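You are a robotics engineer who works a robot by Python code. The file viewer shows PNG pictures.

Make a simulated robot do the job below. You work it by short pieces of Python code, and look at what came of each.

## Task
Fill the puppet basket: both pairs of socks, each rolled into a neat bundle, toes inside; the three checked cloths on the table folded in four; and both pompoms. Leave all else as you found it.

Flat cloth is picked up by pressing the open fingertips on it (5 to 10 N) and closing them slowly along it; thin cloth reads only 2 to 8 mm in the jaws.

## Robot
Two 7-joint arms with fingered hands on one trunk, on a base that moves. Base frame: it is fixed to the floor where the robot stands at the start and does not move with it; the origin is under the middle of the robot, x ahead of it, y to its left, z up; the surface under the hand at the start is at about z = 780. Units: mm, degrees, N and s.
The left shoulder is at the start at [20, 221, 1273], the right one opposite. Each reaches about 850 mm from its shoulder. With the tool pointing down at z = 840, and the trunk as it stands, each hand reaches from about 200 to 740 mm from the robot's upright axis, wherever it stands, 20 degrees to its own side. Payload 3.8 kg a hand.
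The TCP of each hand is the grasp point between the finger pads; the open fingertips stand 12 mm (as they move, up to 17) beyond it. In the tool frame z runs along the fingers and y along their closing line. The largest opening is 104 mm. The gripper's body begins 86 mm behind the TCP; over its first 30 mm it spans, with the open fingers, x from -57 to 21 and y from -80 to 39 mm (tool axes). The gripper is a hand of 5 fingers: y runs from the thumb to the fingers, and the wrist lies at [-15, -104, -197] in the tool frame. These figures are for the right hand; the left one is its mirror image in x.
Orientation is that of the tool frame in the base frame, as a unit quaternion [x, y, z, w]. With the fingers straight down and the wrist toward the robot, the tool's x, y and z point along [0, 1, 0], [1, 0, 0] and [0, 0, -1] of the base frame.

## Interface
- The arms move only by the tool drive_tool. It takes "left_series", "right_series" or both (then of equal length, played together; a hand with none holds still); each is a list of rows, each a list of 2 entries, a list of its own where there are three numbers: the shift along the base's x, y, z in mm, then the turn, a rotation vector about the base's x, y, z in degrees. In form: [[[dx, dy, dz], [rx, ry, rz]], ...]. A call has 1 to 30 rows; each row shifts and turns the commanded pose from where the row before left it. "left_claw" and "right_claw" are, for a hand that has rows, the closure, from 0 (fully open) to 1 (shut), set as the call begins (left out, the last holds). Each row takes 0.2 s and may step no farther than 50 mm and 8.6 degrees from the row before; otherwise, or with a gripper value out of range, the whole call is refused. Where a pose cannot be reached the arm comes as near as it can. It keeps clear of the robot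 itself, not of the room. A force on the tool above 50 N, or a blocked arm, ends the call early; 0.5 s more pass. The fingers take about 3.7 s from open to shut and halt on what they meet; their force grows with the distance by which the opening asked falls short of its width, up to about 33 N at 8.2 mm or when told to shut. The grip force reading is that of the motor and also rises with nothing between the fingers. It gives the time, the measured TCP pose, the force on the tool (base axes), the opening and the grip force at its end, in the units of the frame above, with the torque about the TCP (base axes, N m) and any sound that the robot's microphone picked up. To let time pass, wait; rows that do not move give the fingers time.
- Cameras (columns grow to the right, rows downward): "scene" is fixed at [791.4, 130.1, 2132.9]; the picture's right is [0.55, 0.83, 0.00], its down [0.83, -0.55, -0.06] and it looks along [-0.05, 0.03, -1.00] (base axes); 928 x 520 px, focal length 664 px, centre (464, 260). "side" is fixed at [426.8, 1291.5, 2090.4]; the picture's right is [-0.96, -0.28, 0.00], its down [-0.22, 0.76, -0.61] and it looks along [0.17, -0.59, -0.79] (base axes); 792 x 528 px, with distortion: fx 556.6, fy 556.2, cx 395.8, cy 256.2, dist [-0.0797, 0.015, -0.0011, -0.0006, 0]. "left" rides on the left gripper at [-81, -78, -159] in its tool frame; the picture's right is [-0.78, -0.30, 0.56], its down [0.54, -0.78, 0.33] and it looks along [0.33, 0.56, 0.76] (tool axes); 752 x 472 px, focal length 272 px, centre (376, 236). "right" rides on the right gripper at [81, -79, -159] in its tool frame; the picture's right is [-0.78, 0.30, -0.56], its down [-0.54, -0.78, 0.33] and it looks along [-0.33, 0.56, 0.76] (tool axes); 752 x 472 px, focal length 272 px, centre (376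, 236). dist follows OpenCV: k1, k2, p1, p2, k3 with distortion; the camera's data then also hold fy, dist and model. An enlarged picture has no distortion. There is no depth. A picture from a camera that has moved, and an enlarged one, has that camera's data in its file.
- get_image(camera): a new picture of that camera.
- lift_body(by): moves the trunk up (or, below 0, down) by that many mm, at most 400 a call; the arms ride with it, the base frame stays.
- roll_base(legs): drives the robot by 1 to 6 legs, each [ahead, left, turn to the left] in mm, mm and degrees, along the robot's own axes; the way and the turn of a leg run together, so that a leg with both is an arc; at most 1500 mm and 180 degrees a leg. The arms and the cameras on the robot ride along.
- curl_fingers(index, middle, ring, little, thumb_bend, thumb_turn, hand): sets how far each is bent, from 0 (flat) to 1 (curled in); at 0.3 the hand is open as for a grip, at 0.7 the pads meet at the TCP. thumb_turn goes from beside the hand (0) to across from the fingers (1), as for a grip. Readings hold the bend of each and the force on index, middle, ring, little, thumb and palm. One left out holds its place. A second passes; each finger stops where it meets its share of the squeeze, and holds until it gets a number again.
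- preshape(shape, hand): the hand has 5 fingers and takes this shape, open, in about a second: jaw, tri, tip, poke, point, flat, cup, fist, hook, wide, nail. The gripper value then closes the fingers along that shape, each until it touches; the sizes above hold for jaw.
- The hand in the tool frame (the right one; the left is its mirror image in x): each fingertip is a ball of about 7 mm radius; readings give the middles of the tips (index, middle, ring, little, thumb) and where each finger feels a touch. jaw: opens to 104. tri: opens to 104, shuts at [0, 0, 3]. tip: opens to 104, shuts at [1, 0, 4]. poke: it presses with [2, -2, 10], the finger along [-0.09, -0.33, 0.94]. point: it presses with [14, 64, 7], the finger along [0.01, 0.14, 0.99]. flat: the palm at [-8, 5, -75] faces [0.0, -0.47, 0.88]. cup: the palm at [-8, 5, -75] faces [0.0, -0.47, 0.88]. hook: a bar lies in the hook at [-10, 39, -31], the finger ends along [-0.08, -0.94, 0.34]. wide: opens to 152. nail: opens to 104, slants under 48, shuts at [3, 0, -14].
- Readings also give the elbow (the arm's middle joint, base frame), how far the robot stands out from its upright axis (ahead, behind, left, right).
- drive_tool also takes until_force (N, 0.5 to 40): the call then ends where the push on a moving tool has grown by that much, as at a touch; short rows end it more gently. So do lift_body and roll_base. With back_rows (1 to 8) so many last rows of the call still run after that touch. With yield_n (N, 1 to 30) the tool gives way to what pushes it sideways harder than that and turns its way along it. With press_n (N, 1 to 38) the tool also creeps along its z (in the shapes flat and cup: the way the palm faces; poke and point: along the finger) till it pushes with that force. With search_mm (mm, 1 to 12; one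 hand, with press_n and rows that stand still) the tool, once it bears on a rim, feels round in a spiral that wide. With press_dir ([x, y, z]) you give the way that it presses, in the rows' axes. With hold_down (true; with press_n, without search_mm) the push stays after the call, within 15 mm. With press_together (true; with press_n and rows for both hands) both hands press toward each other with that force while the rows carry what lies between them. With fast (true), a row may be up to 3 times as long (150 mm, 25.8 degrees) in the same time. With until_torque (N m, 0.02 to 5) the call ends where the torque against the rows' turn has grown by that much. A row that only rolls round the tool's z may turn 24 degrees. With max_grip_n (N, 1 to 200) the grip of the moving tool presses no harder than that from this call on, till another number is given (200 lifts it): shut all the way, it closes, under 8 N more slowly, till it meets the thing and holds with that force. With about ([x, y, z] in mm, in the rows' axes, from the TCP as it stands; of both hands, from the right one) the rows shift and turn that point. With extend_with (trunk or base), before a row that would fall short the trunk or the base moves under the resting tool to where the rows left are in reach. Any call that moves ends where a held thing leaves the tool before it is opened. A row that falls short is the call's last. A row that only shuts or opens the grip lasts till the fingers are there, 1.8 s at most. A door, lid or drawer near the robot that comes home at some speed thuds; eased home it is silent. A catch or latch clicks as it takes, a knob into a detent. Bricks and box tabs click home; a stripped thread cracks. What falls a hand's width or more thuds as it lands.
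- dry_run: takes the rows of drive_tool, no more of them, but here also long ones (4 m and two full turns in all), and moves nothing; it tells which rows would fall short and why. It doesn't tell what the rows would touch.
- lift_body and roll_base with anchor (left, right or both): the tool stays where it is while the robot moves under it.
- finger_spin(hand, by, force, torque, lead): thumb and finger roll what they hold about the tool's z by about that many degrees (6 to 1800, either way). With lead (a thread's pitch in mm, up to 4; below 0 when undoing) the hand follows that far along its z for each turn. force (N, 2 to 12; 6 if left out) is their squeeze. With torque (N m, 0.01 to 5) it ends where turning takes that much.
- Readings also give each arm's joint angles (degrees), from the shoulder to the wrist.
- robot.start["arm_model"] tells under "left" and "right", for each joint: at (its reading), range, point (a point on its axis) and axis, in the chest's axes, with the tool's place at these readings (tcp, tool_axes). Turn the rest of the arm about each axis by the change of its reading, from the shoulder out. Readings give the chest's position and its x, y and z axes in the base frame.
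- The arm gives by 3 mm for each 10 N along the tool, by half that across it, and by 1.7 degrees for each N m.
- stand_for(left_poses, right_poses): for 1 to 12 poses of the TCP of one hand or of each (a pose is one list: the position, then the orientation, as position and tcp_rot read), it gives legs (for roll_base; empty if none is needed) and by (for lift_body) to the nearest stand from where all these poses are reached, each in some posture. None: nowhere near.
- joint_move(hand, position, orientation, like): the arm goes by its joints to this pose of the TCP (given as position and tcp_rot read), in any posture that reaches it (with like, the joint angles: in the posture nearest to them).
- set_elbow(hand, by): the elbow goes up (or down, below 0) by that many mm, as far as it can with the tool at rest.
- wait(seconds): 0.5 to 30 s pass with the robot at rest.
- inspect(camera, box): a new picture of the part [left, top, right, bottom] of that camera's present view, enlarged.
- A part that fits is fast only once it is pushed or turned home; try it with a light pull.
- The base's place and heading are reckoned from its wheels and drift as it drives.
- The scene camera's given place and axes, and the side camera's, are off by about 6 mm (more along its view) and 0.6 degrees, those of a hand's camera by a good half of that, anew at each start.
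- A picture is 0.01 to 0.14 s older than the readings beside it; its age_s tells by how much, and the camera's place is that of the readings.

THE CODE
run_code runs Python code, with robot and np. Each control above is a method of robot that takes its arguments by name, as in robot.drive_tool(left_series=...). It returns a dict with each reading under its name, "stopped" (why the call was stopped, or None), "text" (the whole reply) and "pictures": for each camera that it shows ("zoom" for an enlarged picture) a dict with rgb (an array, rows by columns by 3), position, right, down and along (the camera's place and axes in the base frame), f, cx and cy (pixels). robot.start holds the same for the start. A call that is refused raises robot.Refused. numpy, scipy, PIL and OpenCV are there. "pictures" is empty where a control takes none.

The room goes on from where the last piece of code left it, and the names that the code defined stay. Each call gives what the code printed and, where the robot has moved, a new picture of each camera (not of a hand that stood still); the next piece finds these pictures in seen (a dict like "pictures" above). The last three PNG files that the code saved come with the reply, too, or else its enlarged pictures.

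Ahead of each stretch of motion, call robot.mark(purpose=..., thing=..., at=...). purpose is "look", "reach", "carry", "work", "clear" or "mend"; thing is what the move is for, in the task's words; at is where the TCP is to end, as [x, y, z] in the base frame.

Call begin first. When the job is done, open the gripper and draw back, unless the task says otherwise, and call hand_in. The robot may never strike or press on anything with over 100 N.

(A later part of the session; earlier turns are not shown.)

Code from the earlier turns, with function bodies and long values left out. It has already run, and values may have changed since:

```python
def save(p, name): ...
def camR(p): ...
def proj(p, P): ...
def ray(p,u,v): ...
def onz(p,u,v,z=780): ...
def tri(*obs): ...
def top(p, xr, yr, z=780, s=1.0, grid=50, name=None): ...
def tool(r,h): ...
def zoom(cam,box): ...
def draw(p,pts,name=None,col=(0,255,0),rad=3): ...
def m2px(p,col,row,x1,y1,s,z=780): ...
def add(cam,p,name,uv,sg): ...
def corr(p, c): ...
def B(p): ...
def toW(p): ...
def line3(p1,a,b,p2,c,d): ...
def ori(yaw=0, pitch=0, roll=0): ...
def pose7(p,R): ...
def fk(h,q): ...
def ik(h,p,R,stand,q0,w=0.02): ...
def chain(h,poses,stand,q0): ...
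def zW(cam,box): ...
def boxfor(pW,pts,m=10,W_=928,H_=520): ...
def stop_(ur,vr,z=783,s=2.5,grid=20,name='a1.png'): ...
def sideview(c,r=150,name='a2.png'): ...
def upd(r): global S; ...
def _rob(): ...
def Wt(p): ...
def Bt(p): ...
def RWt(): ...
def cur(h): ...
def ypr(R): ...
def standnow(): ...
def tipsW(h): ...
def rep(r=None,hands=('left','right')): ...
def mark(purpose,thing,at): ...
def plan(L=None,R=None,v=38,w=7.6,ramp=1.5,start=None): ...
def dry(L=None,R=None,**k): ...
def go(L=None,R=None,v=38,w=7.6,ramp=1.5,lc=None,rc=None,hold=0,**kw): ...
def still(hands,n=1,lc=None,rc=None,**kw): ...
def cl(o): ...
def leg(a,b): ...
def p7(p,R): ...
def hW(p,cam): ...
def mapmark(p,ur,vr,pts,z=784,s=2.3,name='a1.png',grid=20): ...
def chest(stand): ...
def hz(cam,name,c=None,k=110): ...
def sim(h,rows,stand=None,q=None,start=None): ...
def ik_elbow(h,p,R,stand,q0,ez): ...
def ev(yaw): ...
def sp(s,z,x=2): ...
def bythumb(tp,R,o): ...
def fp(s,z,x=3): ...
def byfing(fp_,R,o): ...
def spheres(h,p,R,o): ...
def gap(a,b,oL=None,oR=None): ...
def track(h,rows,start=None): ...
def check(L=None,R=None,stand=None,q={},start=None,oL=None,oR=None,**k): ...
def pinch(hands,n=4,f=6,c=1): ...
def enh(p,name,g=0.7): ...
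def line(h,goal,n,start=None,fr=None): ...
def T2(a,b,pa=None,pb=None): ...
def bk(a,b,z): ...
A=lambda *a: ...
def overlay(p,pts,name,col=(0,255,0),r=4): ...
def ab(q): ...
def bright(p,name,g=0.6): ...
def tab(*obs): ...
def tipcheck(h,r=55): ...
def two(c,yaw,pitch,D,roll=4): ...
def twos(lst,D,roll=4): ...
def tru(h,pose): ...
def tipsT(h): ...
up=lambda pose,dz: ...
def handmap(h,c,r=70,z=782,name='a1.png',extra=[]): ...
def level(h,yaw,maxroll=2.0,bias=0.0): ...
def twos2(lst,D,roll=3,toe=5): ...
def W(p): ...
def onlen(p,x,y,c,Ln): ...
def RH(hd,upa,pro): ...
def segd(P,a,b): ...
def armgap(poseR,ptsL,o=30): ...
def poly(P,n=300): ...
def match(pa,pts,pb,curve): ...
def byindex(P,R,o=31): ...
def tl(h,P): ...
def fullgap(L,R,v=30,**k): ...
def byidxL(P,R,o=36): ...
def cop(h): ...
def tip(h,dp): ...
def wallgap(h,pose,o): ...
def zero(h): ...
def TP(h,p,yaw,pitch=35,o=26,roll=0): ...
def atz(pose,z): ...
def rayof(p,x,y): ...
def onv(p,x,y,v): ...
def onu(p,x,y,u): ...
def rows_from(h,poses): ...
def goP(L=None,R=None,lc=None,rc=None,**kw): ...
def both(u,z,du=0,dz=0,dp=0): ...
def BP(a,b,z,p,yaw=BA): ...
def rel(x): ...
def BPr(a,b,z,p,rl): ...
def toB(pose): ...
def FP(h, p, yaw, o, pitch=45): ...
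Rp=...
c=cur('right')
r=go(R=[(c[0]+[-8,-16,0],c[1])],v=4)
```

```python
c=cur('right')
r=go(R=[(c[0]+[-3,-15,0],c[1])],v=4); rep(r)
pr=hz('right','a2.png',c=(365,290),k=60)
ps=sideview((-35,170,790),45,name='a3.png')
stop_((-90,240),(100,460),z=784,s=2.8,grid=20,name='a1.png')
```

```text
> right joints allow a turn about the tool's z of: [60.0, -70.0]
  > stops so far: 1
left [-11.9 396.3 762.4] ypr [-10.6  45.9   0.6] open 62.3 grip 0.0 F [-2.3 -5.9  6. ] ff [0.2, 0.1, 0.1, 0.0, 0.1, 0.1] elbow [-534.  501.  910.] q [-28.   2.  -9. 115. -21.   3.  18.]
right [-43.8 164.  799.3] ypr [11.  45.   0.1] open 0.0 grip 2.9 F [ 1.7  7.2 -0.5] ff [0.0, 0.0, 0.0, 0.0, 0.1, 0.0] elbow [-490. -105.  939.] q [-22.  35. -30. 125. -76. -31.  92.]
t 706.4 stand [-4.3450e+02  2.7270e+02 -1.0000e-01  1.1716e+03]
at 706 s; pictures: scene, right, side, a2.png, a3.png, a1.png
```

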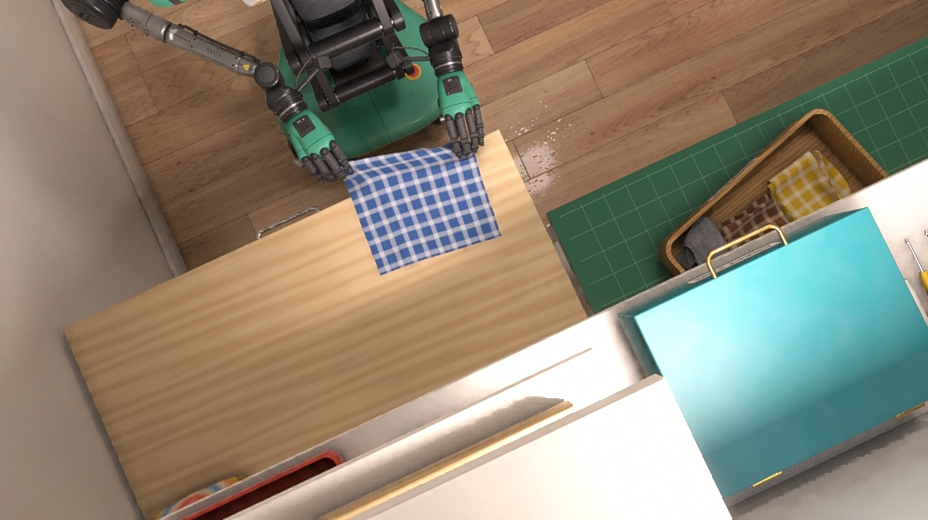

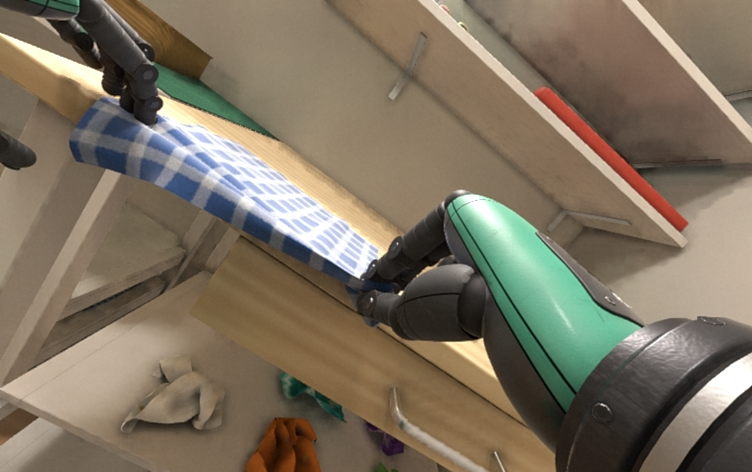

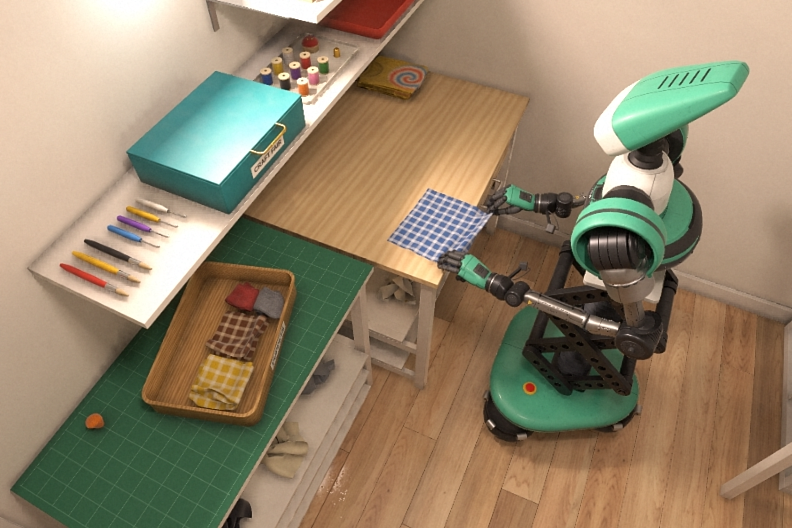

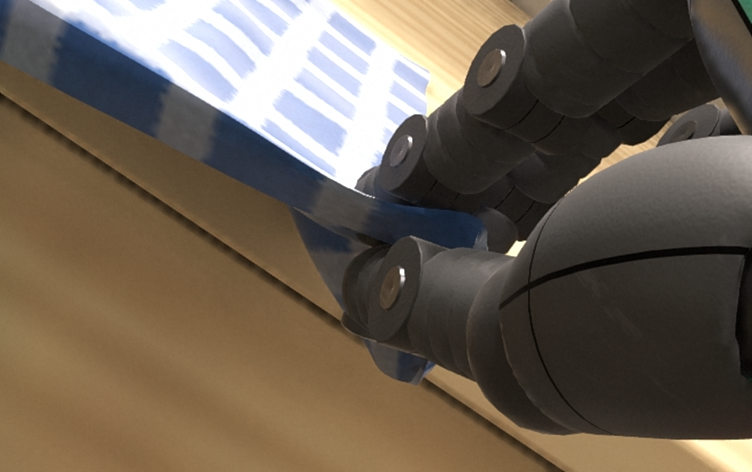

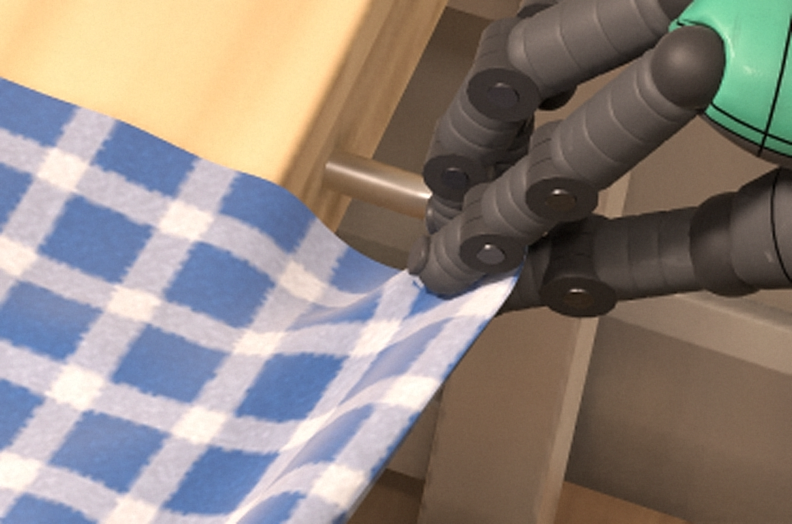

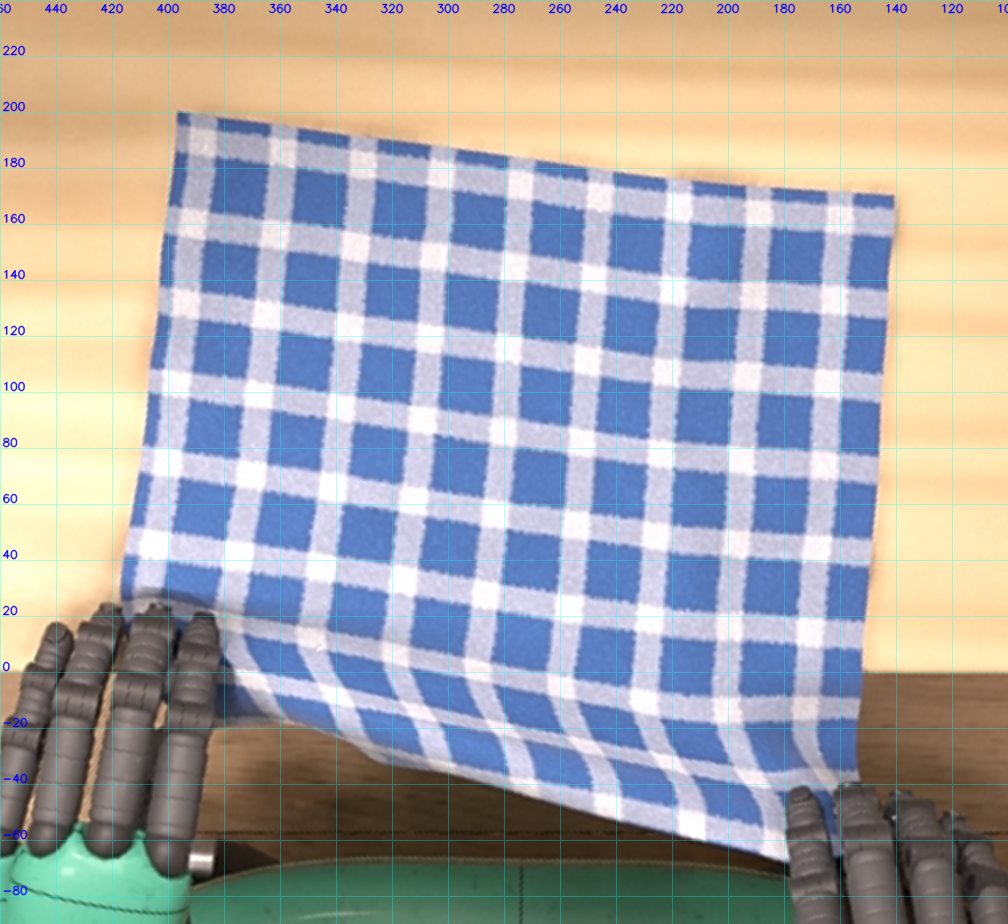

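```python
rep()
p1=hz('right','a1.png',c=(376,260),k=130)
p2=stop_((-140,260),(80,480),z=783,s=2.5,grid=20,name='a2.png')
p3=sideview((0,230,770),170,'a3.png')
print(tipsT('left').round(), tipsT('right').round())
```

```text
left [-11.9 396.3 762.4] ypr [-10.6  45.9   0.6] open 62.3 grip 0.0 F [-2.3 -5.9  6. ] ff [0.2, 0.1, 0.1, 0.0, 0.1, 0.1] elbow [-534.  501.  910.] q [-28.   2.  -9. 115. -21.   3.  18.]
right [-43.8 164.  799.3] ypr [11.  45.   0.1] open 0.0 grip 2.9 F [ 1.7  7.2 -0.5] ff [0.0, 0.0, 0.0, 0.0, 0.1, 0.0] elbow [-490. -105.  939.] q [-22.  35. -30. 125. -76. -31.  92.]
t 706.4 stand [-4.3450e+02  2.7270e+02 -1.0000e-01  1.1716e+03]
[[ 15. 385. 787.]
 [ 18. 401. 786.]
 [ 20. 419. 791.]
 [ 15. 435. 801.]
 [-37. 400. 732.]] [[-41. 168. 795.]
 [-39. 152. 794.]
 [-41. 134. 795.]
 [-46. 118. 806.]
 [-50. 162. 787.]]
at 706 s; pictures: a1.png, a2.png, a3.png
```

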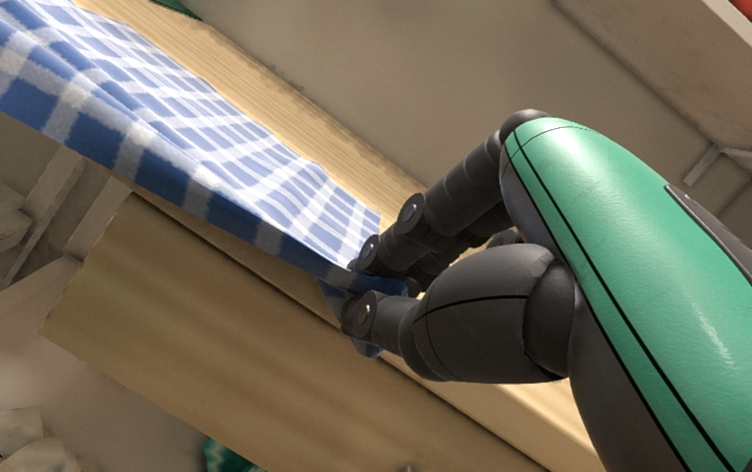

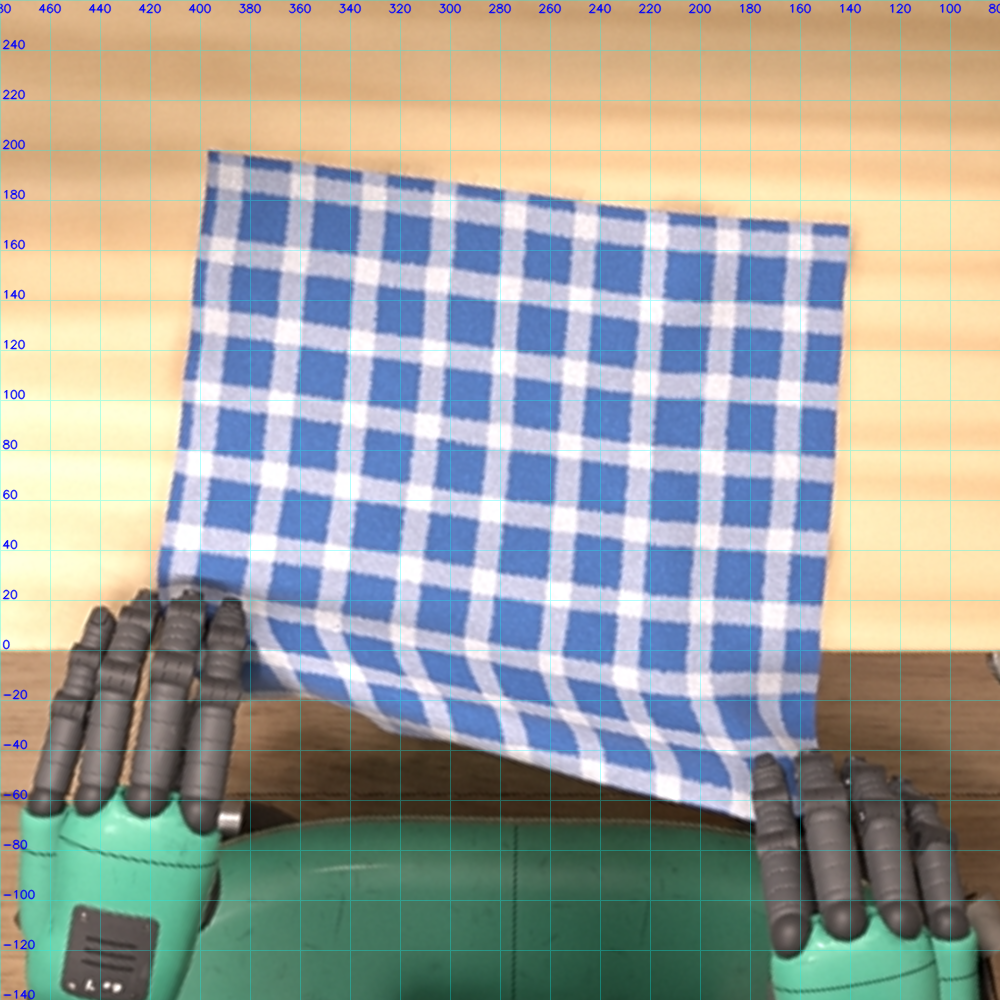

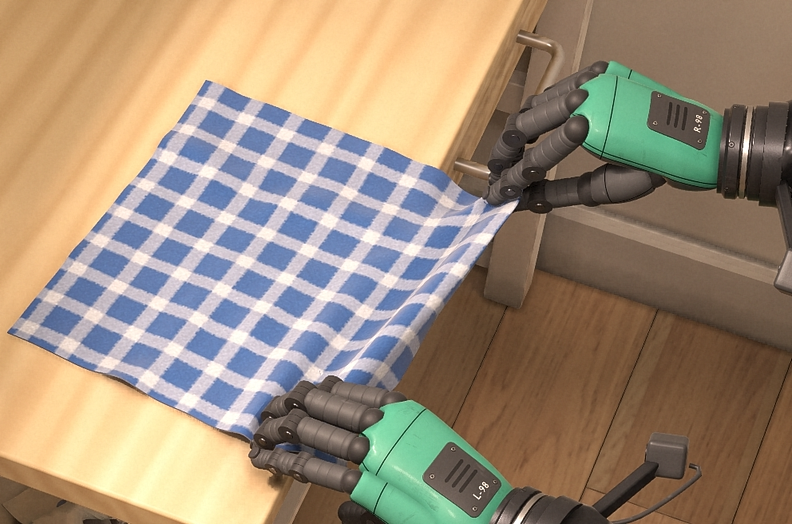

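```python
pR=hW(robot.get_image(camera='right')['pictures']['right'],'right')
pL=hW(robot.get_image(camera='left')['pictures']['left'],'left')
c=np.array([-42,160,785.])
ur=proj(pR,c); ul=proj(pL,c); print(ur,ul)
q1=hz('right','a1.png',c=ur,k=42)
if 0<ul[0]<752 and 0<ul[1]<472:
    k=45
    cc=(np.clip(ul[0],1.6*k,752-1.6*k),np.clip(ul[1],k,472-k))
    q2=hz('left','a2.png',c=cc,k=k)
q3=sideview((-42,170,785),60,'a3.png')
```

```text
[365.06579145 302.22470953] [760.23880561 -20.05846298]
at 706 s; pictures: a1.png, a3.png
```

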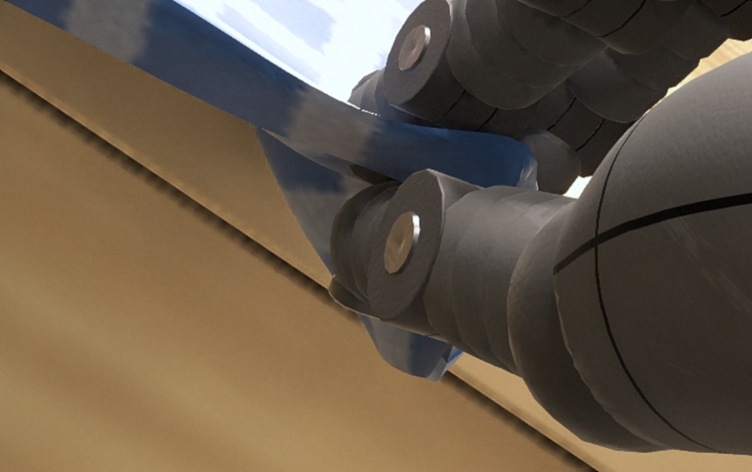

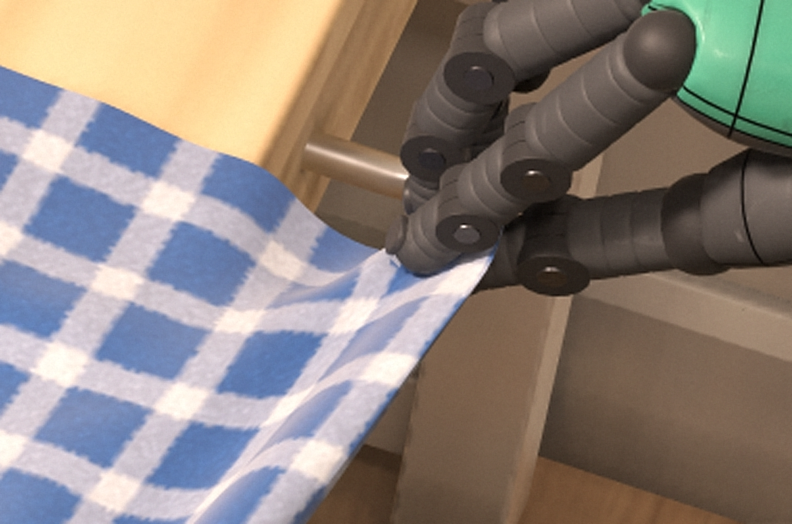

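```python
Rp=(np.array([-16,183,797.]),ori(11,45,0))
print(check(None,[(np.array([-40,180,799.]),ori(11,45,0)),Rp]))
mark('mend','blue checked cloth',Rp[0])
r=go(None,[(np.array([-40,180,799.]),ori(11,45,0)),Rp],v=12)
rep(r)
p1=hz('right','a1.png',c=(376,290),k=70)
p2=stop_((-100,260),(80,480),z=783,s=2.5,grid=20,name='a2.png')
p3=sideview((0,230,770),150,'a3.png')
```

```text
right 3 rows err 0.0 0.0 elbow v min -98.0 z min 920.0 wrist v min 119.0 z min 863.0 cam z min 854.0   
   q min [-22.  31. -33. 122. -77. -32.  86.] max [-16.  34. -32. 125. -72. -31.  91.] end [-16.  31. -33. 122. -72. -31.  86.]
hand gap 74
True
  > right joints allow a turn about the tool's z of: [50.0, -120.0]
  > stops so far: 1
left [-12.  397.  762.5] ypr [-10.4  45.9   0.5] open 63.1 grip 0.0 F [-0.4 -3.4  6. ] ff [0.1, 0.0, 0.0, 0.0, 0.0, 0.1] elbow [-534.  501.  911.] q [-28.   2.  -9. 115. -21.   3.  18.]
right [-16.2 180.7 797.1] ypr [11.1 45.  -0.2] open 0.0 grip 2.6 F [-0.3  0.4 -0.3] ff [0.0, 0.0, 0.1, 0.0, 0.1, 0.0] elbow [-467.  -88.  920.] q [-15.  32. -33. 122. -71. -31.  86.]
t 708.0 stand [-4.3440e+02  2.7270e+02 -1.0000e-01  1.1714e+03]
at 708 s; pictures: scene, right, side, a1.png, a2.png, a3.png
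```

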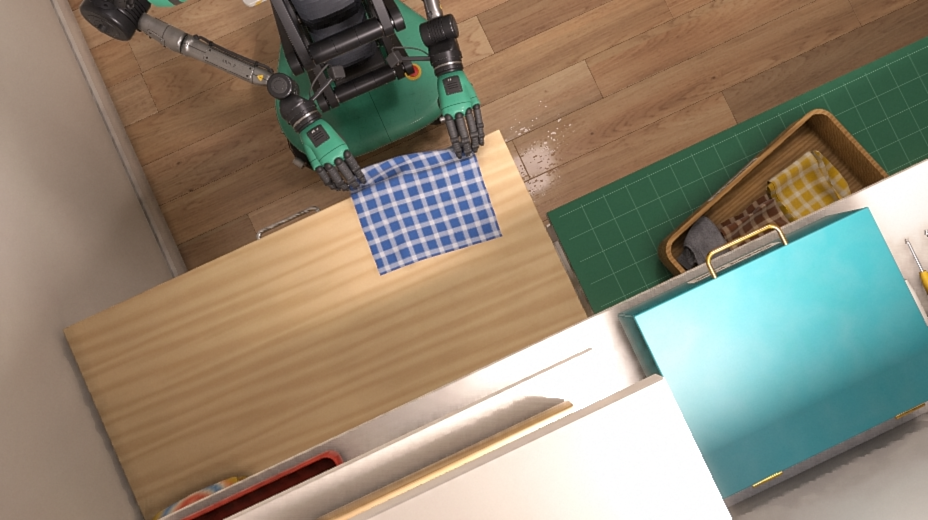

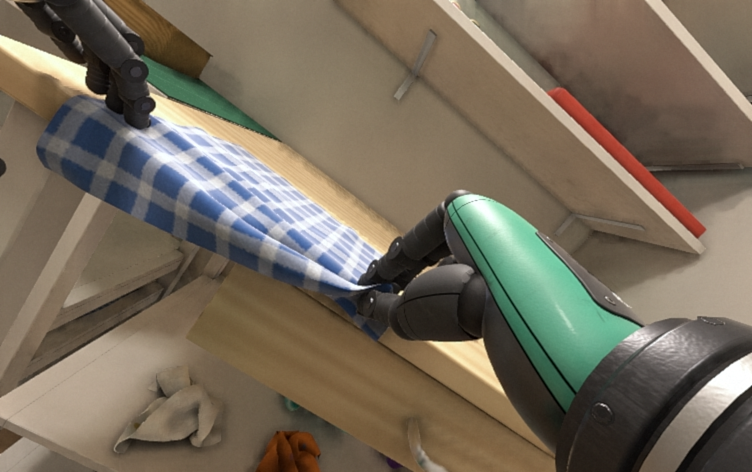

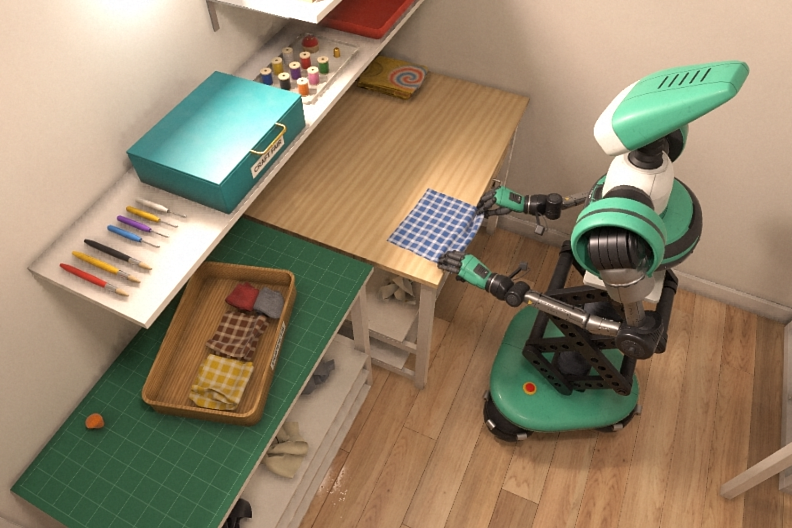

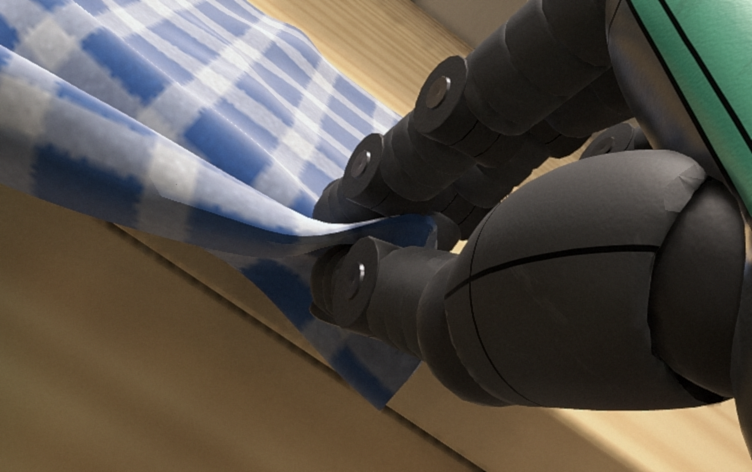

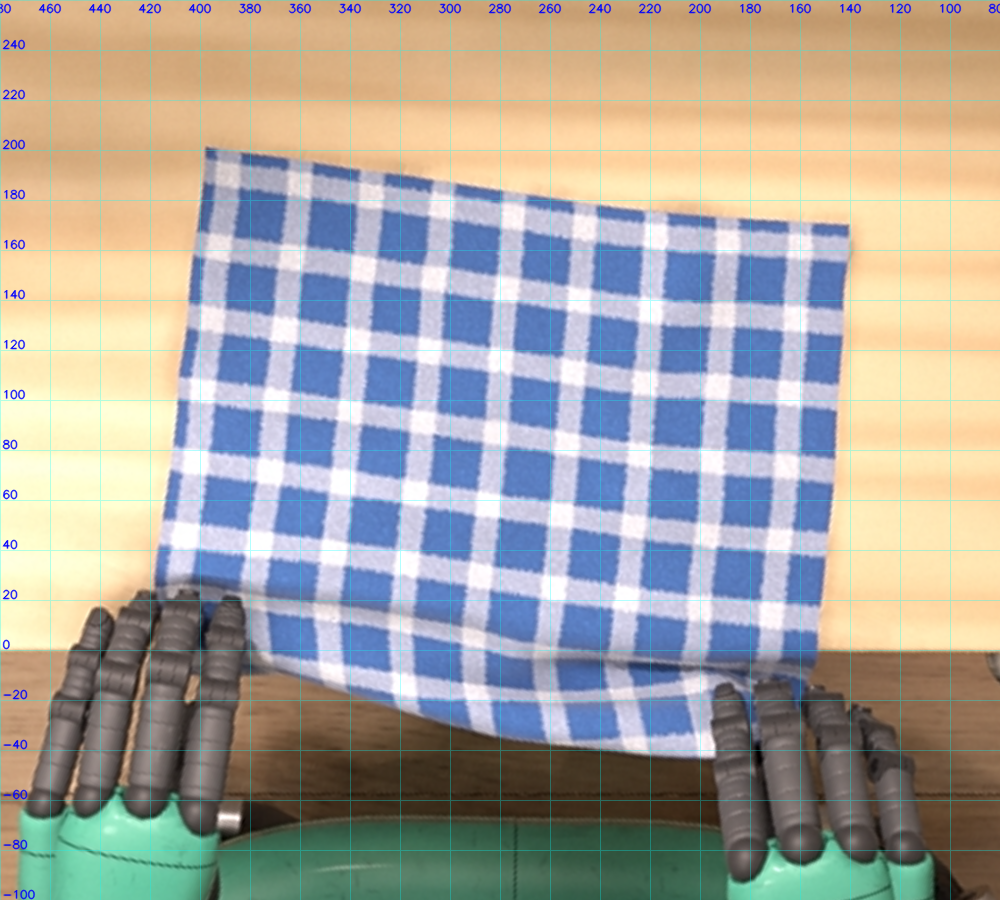

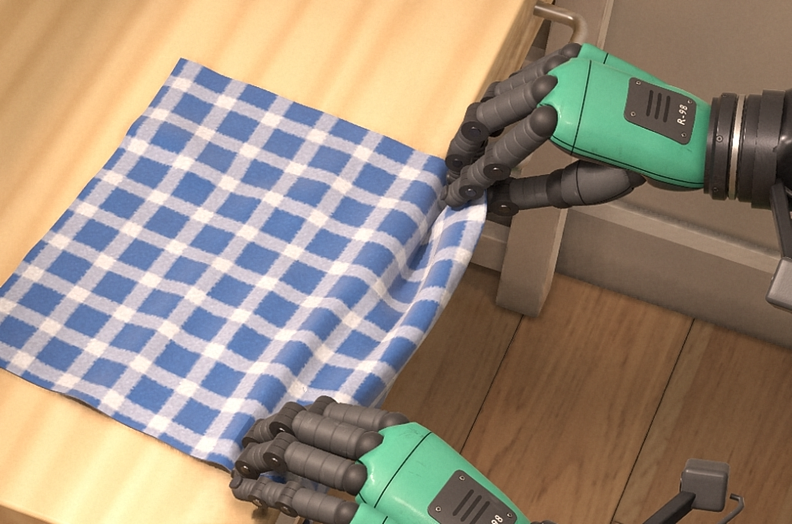

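```python
w1=(np.array([-24,179,797.]),ori(11,45,0))
w2=TP('right',(-92,160,765),11,45,o=50)
print(w2[0])
mark('clear','blue checked cloth',w2[0])
r=goP(None,[cur('right'),cur('right'),(np.array([-18,180.5,797.]),ori(11,45,0)),w1],rc=cl(50),max_grip_n=200)
r=go(None,[w2],v=12)
rep(r)
p1=hz('right','a1.png',c=(340,270),k=130)
p2=stop_((-100,260),(80,480),z=783,s=2.5,grid=20,name='a2.png')
p3=sideview((0,230,760),150,'a3.png')
```

```text
[-68.43464228 166.61807491 793.63782464]
  > right joints allow a turn about the tool's z of: [50.0, -290.0]
  > stops so far: 1
left [-11.9 398.  762.6] ypr [-10.3  46.1   0.5] open 62.3 grip 0.0 F [-2.2 -2.   7.6] ff [0.1, 0.1, 0.0, 0.1, 0.1, 0.1] elbow [-534.  500.  910.] q [-28.   2.  -9. 115. -21.   3.  18.]
right [-69.5 165.6 792.6] ypr [11.1 45.  -0.2] open 48.6 grip 0.0 F [-0.2  0.8 -0.4] ff [0.0, 0.1, 0.1, 0.0, 0.0, 0.0] elbow [-504. -108.  948.] q [-26.  36. -32. 126. -83. -33.  97.]
t 712.6 stand [-4.3450e+02  2.7270e+02 -1.0000e-01  1.1715e+03]
at 713 s; pictures: scene, right, side, a1.png, a2.png, a3.png
```

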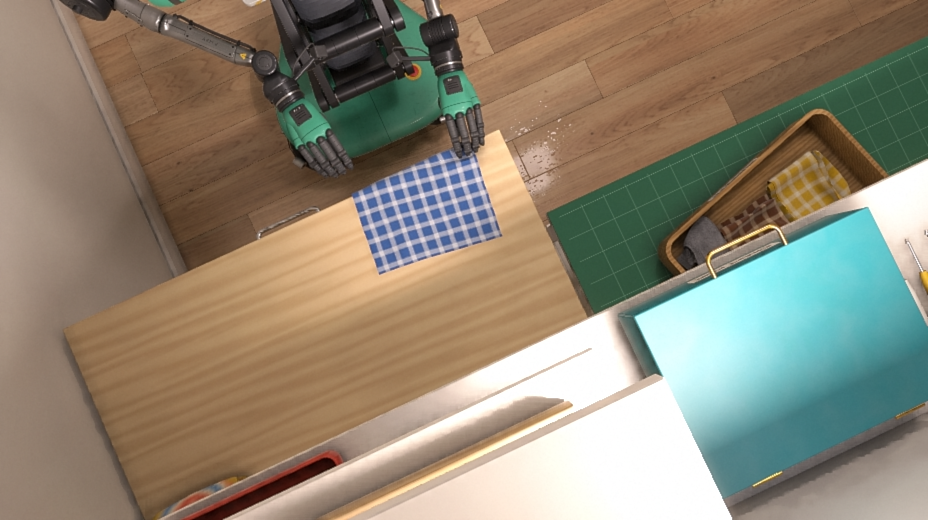

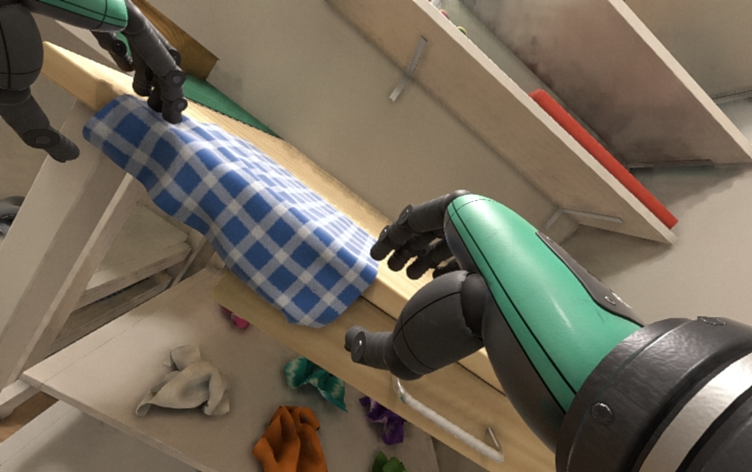

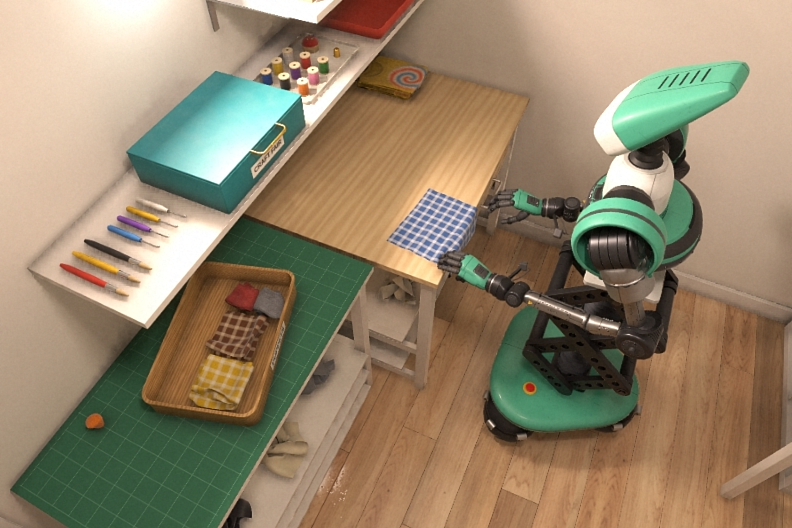

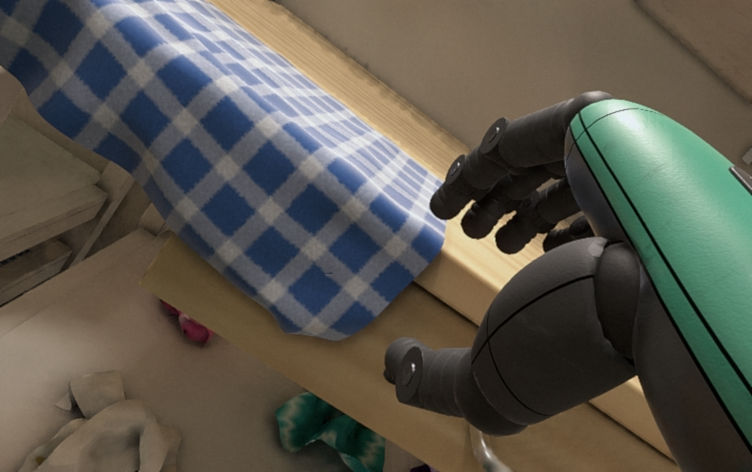

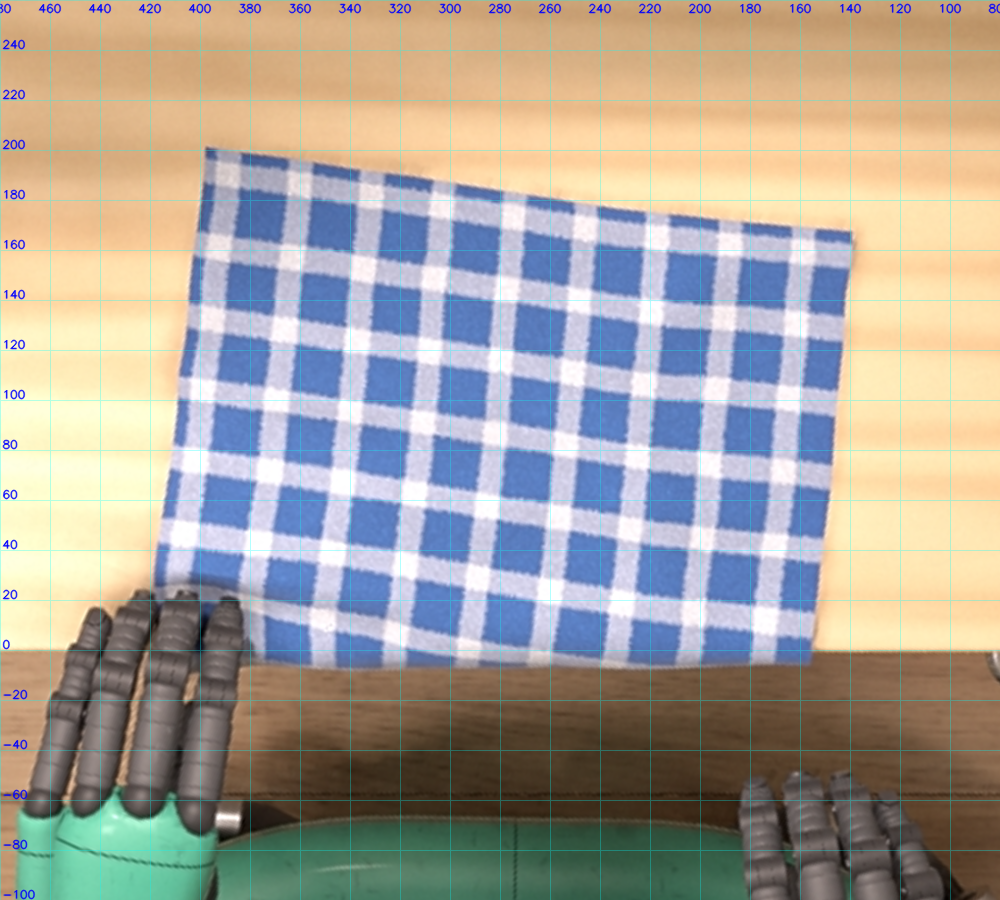

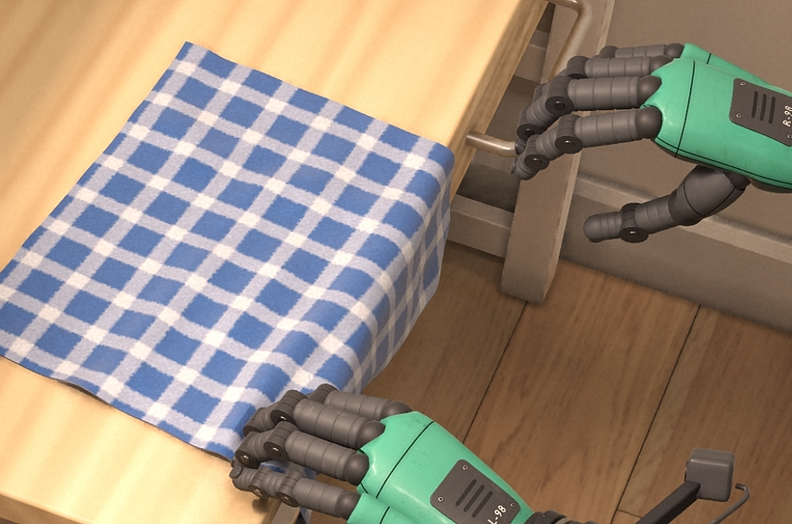

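```python
rep()
q1=hz('right','a1.png',c=(325,295),k=48)
import inspect as _ins
import cv2
from PIL import Image
def frontmap(p,u,vr,zr,s=5,name='a2.png',grid=10):
    vs=np.arange(vr[1],vr[0],-1/s); zs=np.arange(zr[1],zr[0],-1/s)
    VV,ZZ=np.meshgrid(vs,zs); P=np.stack([np.full_like(VV,u),VV,ZZ],-1)
    d=P-p['position']; x=p['cx']+p['f']*(d@p['right'])/(d@p['along']); y=p['cy']+p['f']*(d@p['down'])/(d@p['along'])
    im=cv2.remap(np.ascontiguousarray(p['rgb']).astype(np.uint8),x.astype(np.float32),y.astype(np.float32),cv2.INTER_CUBIC)
    im=np.clip(im.astype(float)*1.6,0,255).astype(np.uint8)
    for v in np.arange(np.ceil(vr[0]/20)*20,vr[1],20):
        X=int((vr[1]-v)*s); cv2.line(im,(X,0),(X,8),(255,0,0),1); cv2.putText(im,str(int(v)),(X+2,20),0,0.4,(255,0,0),1)
    for z in np.arange(np.ceil(zr[0]/20)*20,zr[1],20):
        Y=int((zr[1]-z)*s); cv2.line(im,(0,Y),(8,Y),(255,0,0),1); cv2.putText(im,str(int(z)),(10,Y+4),0,0.4,(255,0,0),1)
    Image.fromarray(im).save(name)
q2=hW(zoom('right',[220,200,420,345]),'right')
frontmap(q2,-7,(130,300),(670,790),5,'a2.png')
```

```text
left [-11.9 398.  762.6] ypr [-10.3  46.1   0.5] open 62.3 grip 0.0 F [-2.2 -2.   7.6] ff [0.1, 0.1, 0.0, 0.1, 0.1, 0.1] elbow [-534.  500.  910.] q [-28.   2.  -9. 115. -21.   3.  18.]
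right [-69.5 165.6 792.6] ypr [11.1 45.  -0.2] open 48.6 grip 0.0 F [-0.2  0.8 -0.4] ff [0.0, 0.1, 0.1, 0.0, 0.0, 0.0] elbow [-504. -108.  948.] q [-26.  36. -32. 126. -83. -33.  97.]
t 712.6 stand [-4.3450e+02  2.7270e+02 -1.0000e-01  1.1715e+03]
at 713 s; pictures: a1.png, a2.png
```

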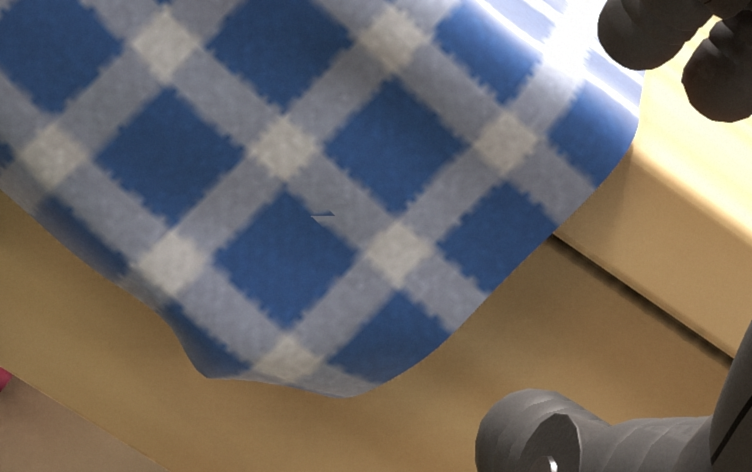

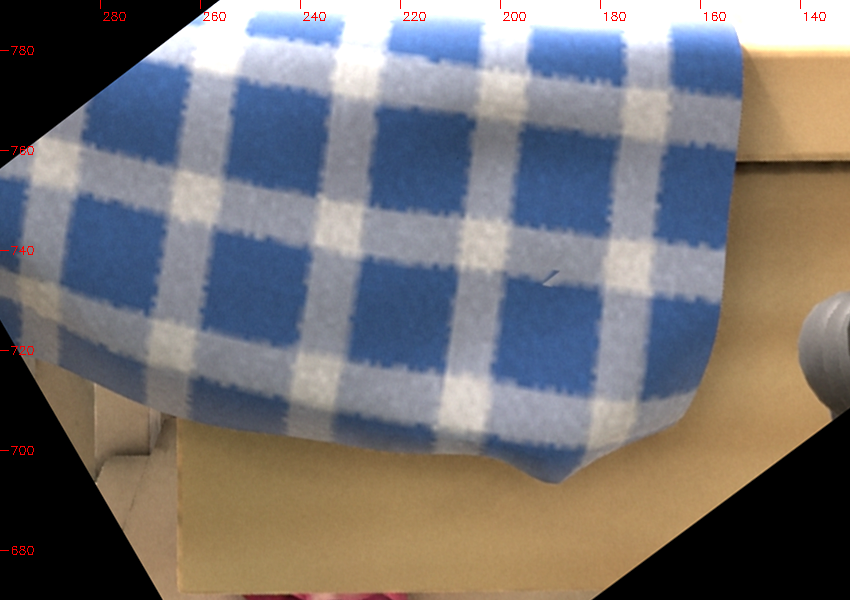

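```python
pL=hW(robot.get_image(camera='left')['pictures']['left'],'left'); save(pL,'a1.png')
pR=hW(robot.get_image(camera='right')['pictures']['right'],'right')
q2=hz('right','a2.png',c=(110,150),k=65)
q3=sideview((20,430,720),90,'a3.png')
w1=TP('right',(-30,164,812),11,40,o=30); w2=TP('right',(60,168,806),11,35,o=26); w3=TP('right',(90,168,791),11,35,o=26)
print(check(None,[w1,w2,w3]))
```

```text
right 7 rows err 0.0 0.0 elbow v min -123.0 z min 919.0 wrist v min 111.0 z min 871.0 cam z min 861.0   
   q min [-26.  34. -40. 110. -78. -42.  60.] max [ 14.  40. -31. 131. -25. -33.  92.] end [ 14.  34. -40. 110. -25. -38.  60.]
hand gap 101
True
at 713 s; pictures: a1.png, a2.png, a3.png
```

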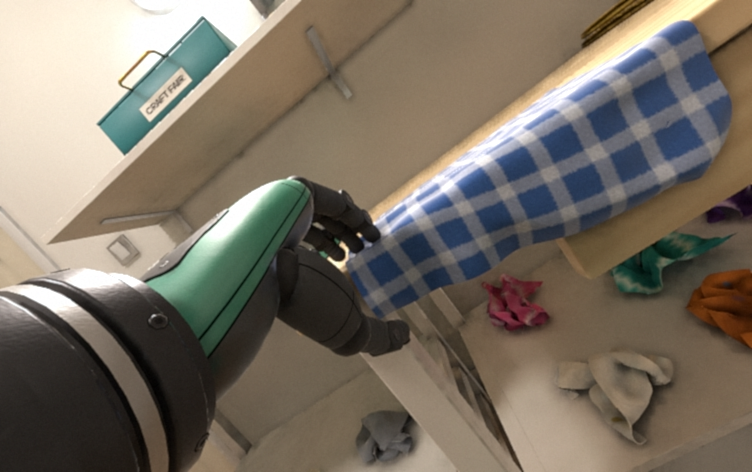

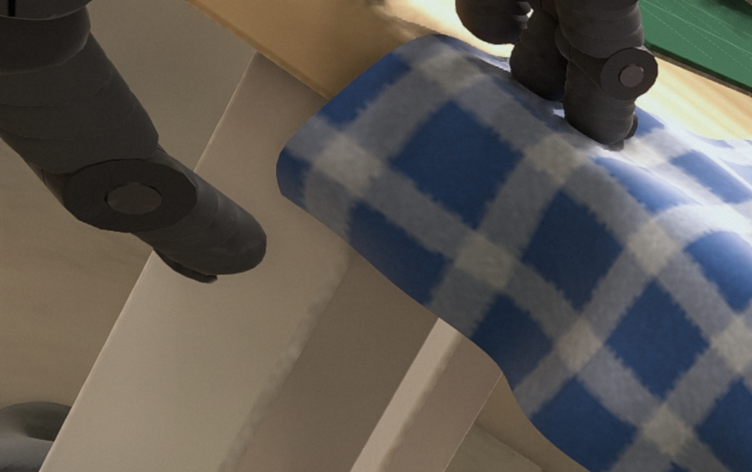

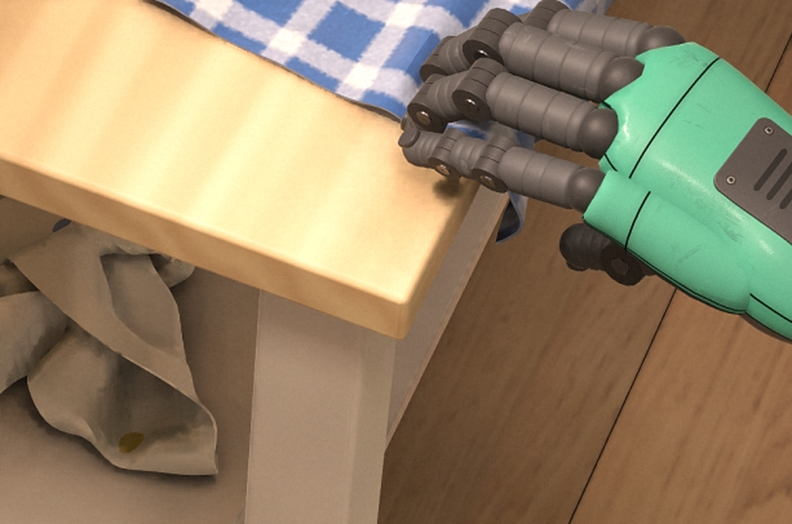

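```python
mark('mend','blue checked cloth',w3[0])
r=go(None,[TP('right',(-45,163,806),11,41,o=40),w2,w3],v=[26,30,14],rc=cl(26))
zero('right')
r=still(['right'],3,press_n=4,press_dir=[0,0,-1],hold_down=True)
rep(r); print(tipsT('right').round())
p2=stop_((-100,260),(80,480),z=783,s=2.5,grid=20,name='a2.png')
```

```text
> right joints allow a turn about the tool's z of: [70.0, -320.0]
  > stops so far: 1
left [-12.  397.7 762.4] ypr [-10.1  46.    0.3] open 63.5 grip 0.0 F [-1.  -1.6  6.8] ff [0.1, 0.1, 0.0, 0.0, 0.1, 0.0] elbow [-534.  500.  910.] q [-28.   2.  -9. 115. -21.   3.  18.]
right [109.  173.9 804.4] ypr [10.6 35.2  0.3] open 26.6 grip 0.1 F [-0.7  0.4  1.8] ff [0.0, 0.0, 0.0, 0.0, 0.1, 0.1] elbow [-338.  -86.  913.] q [ 14.  32. -38. 108. -25. -37.  58.]
t 716.1 stand [-4.3440e+02  2.7270e+02 -1.0000e-01  1.1713e+03]
[[123. 180. 809.]
 [126. 163. 810.]
 [126. 148. 812.]
 [125. 131. 825.]
 [ 90. 168. 787.]]
at 716 s; pictures: scene, right, side, a2.png
```

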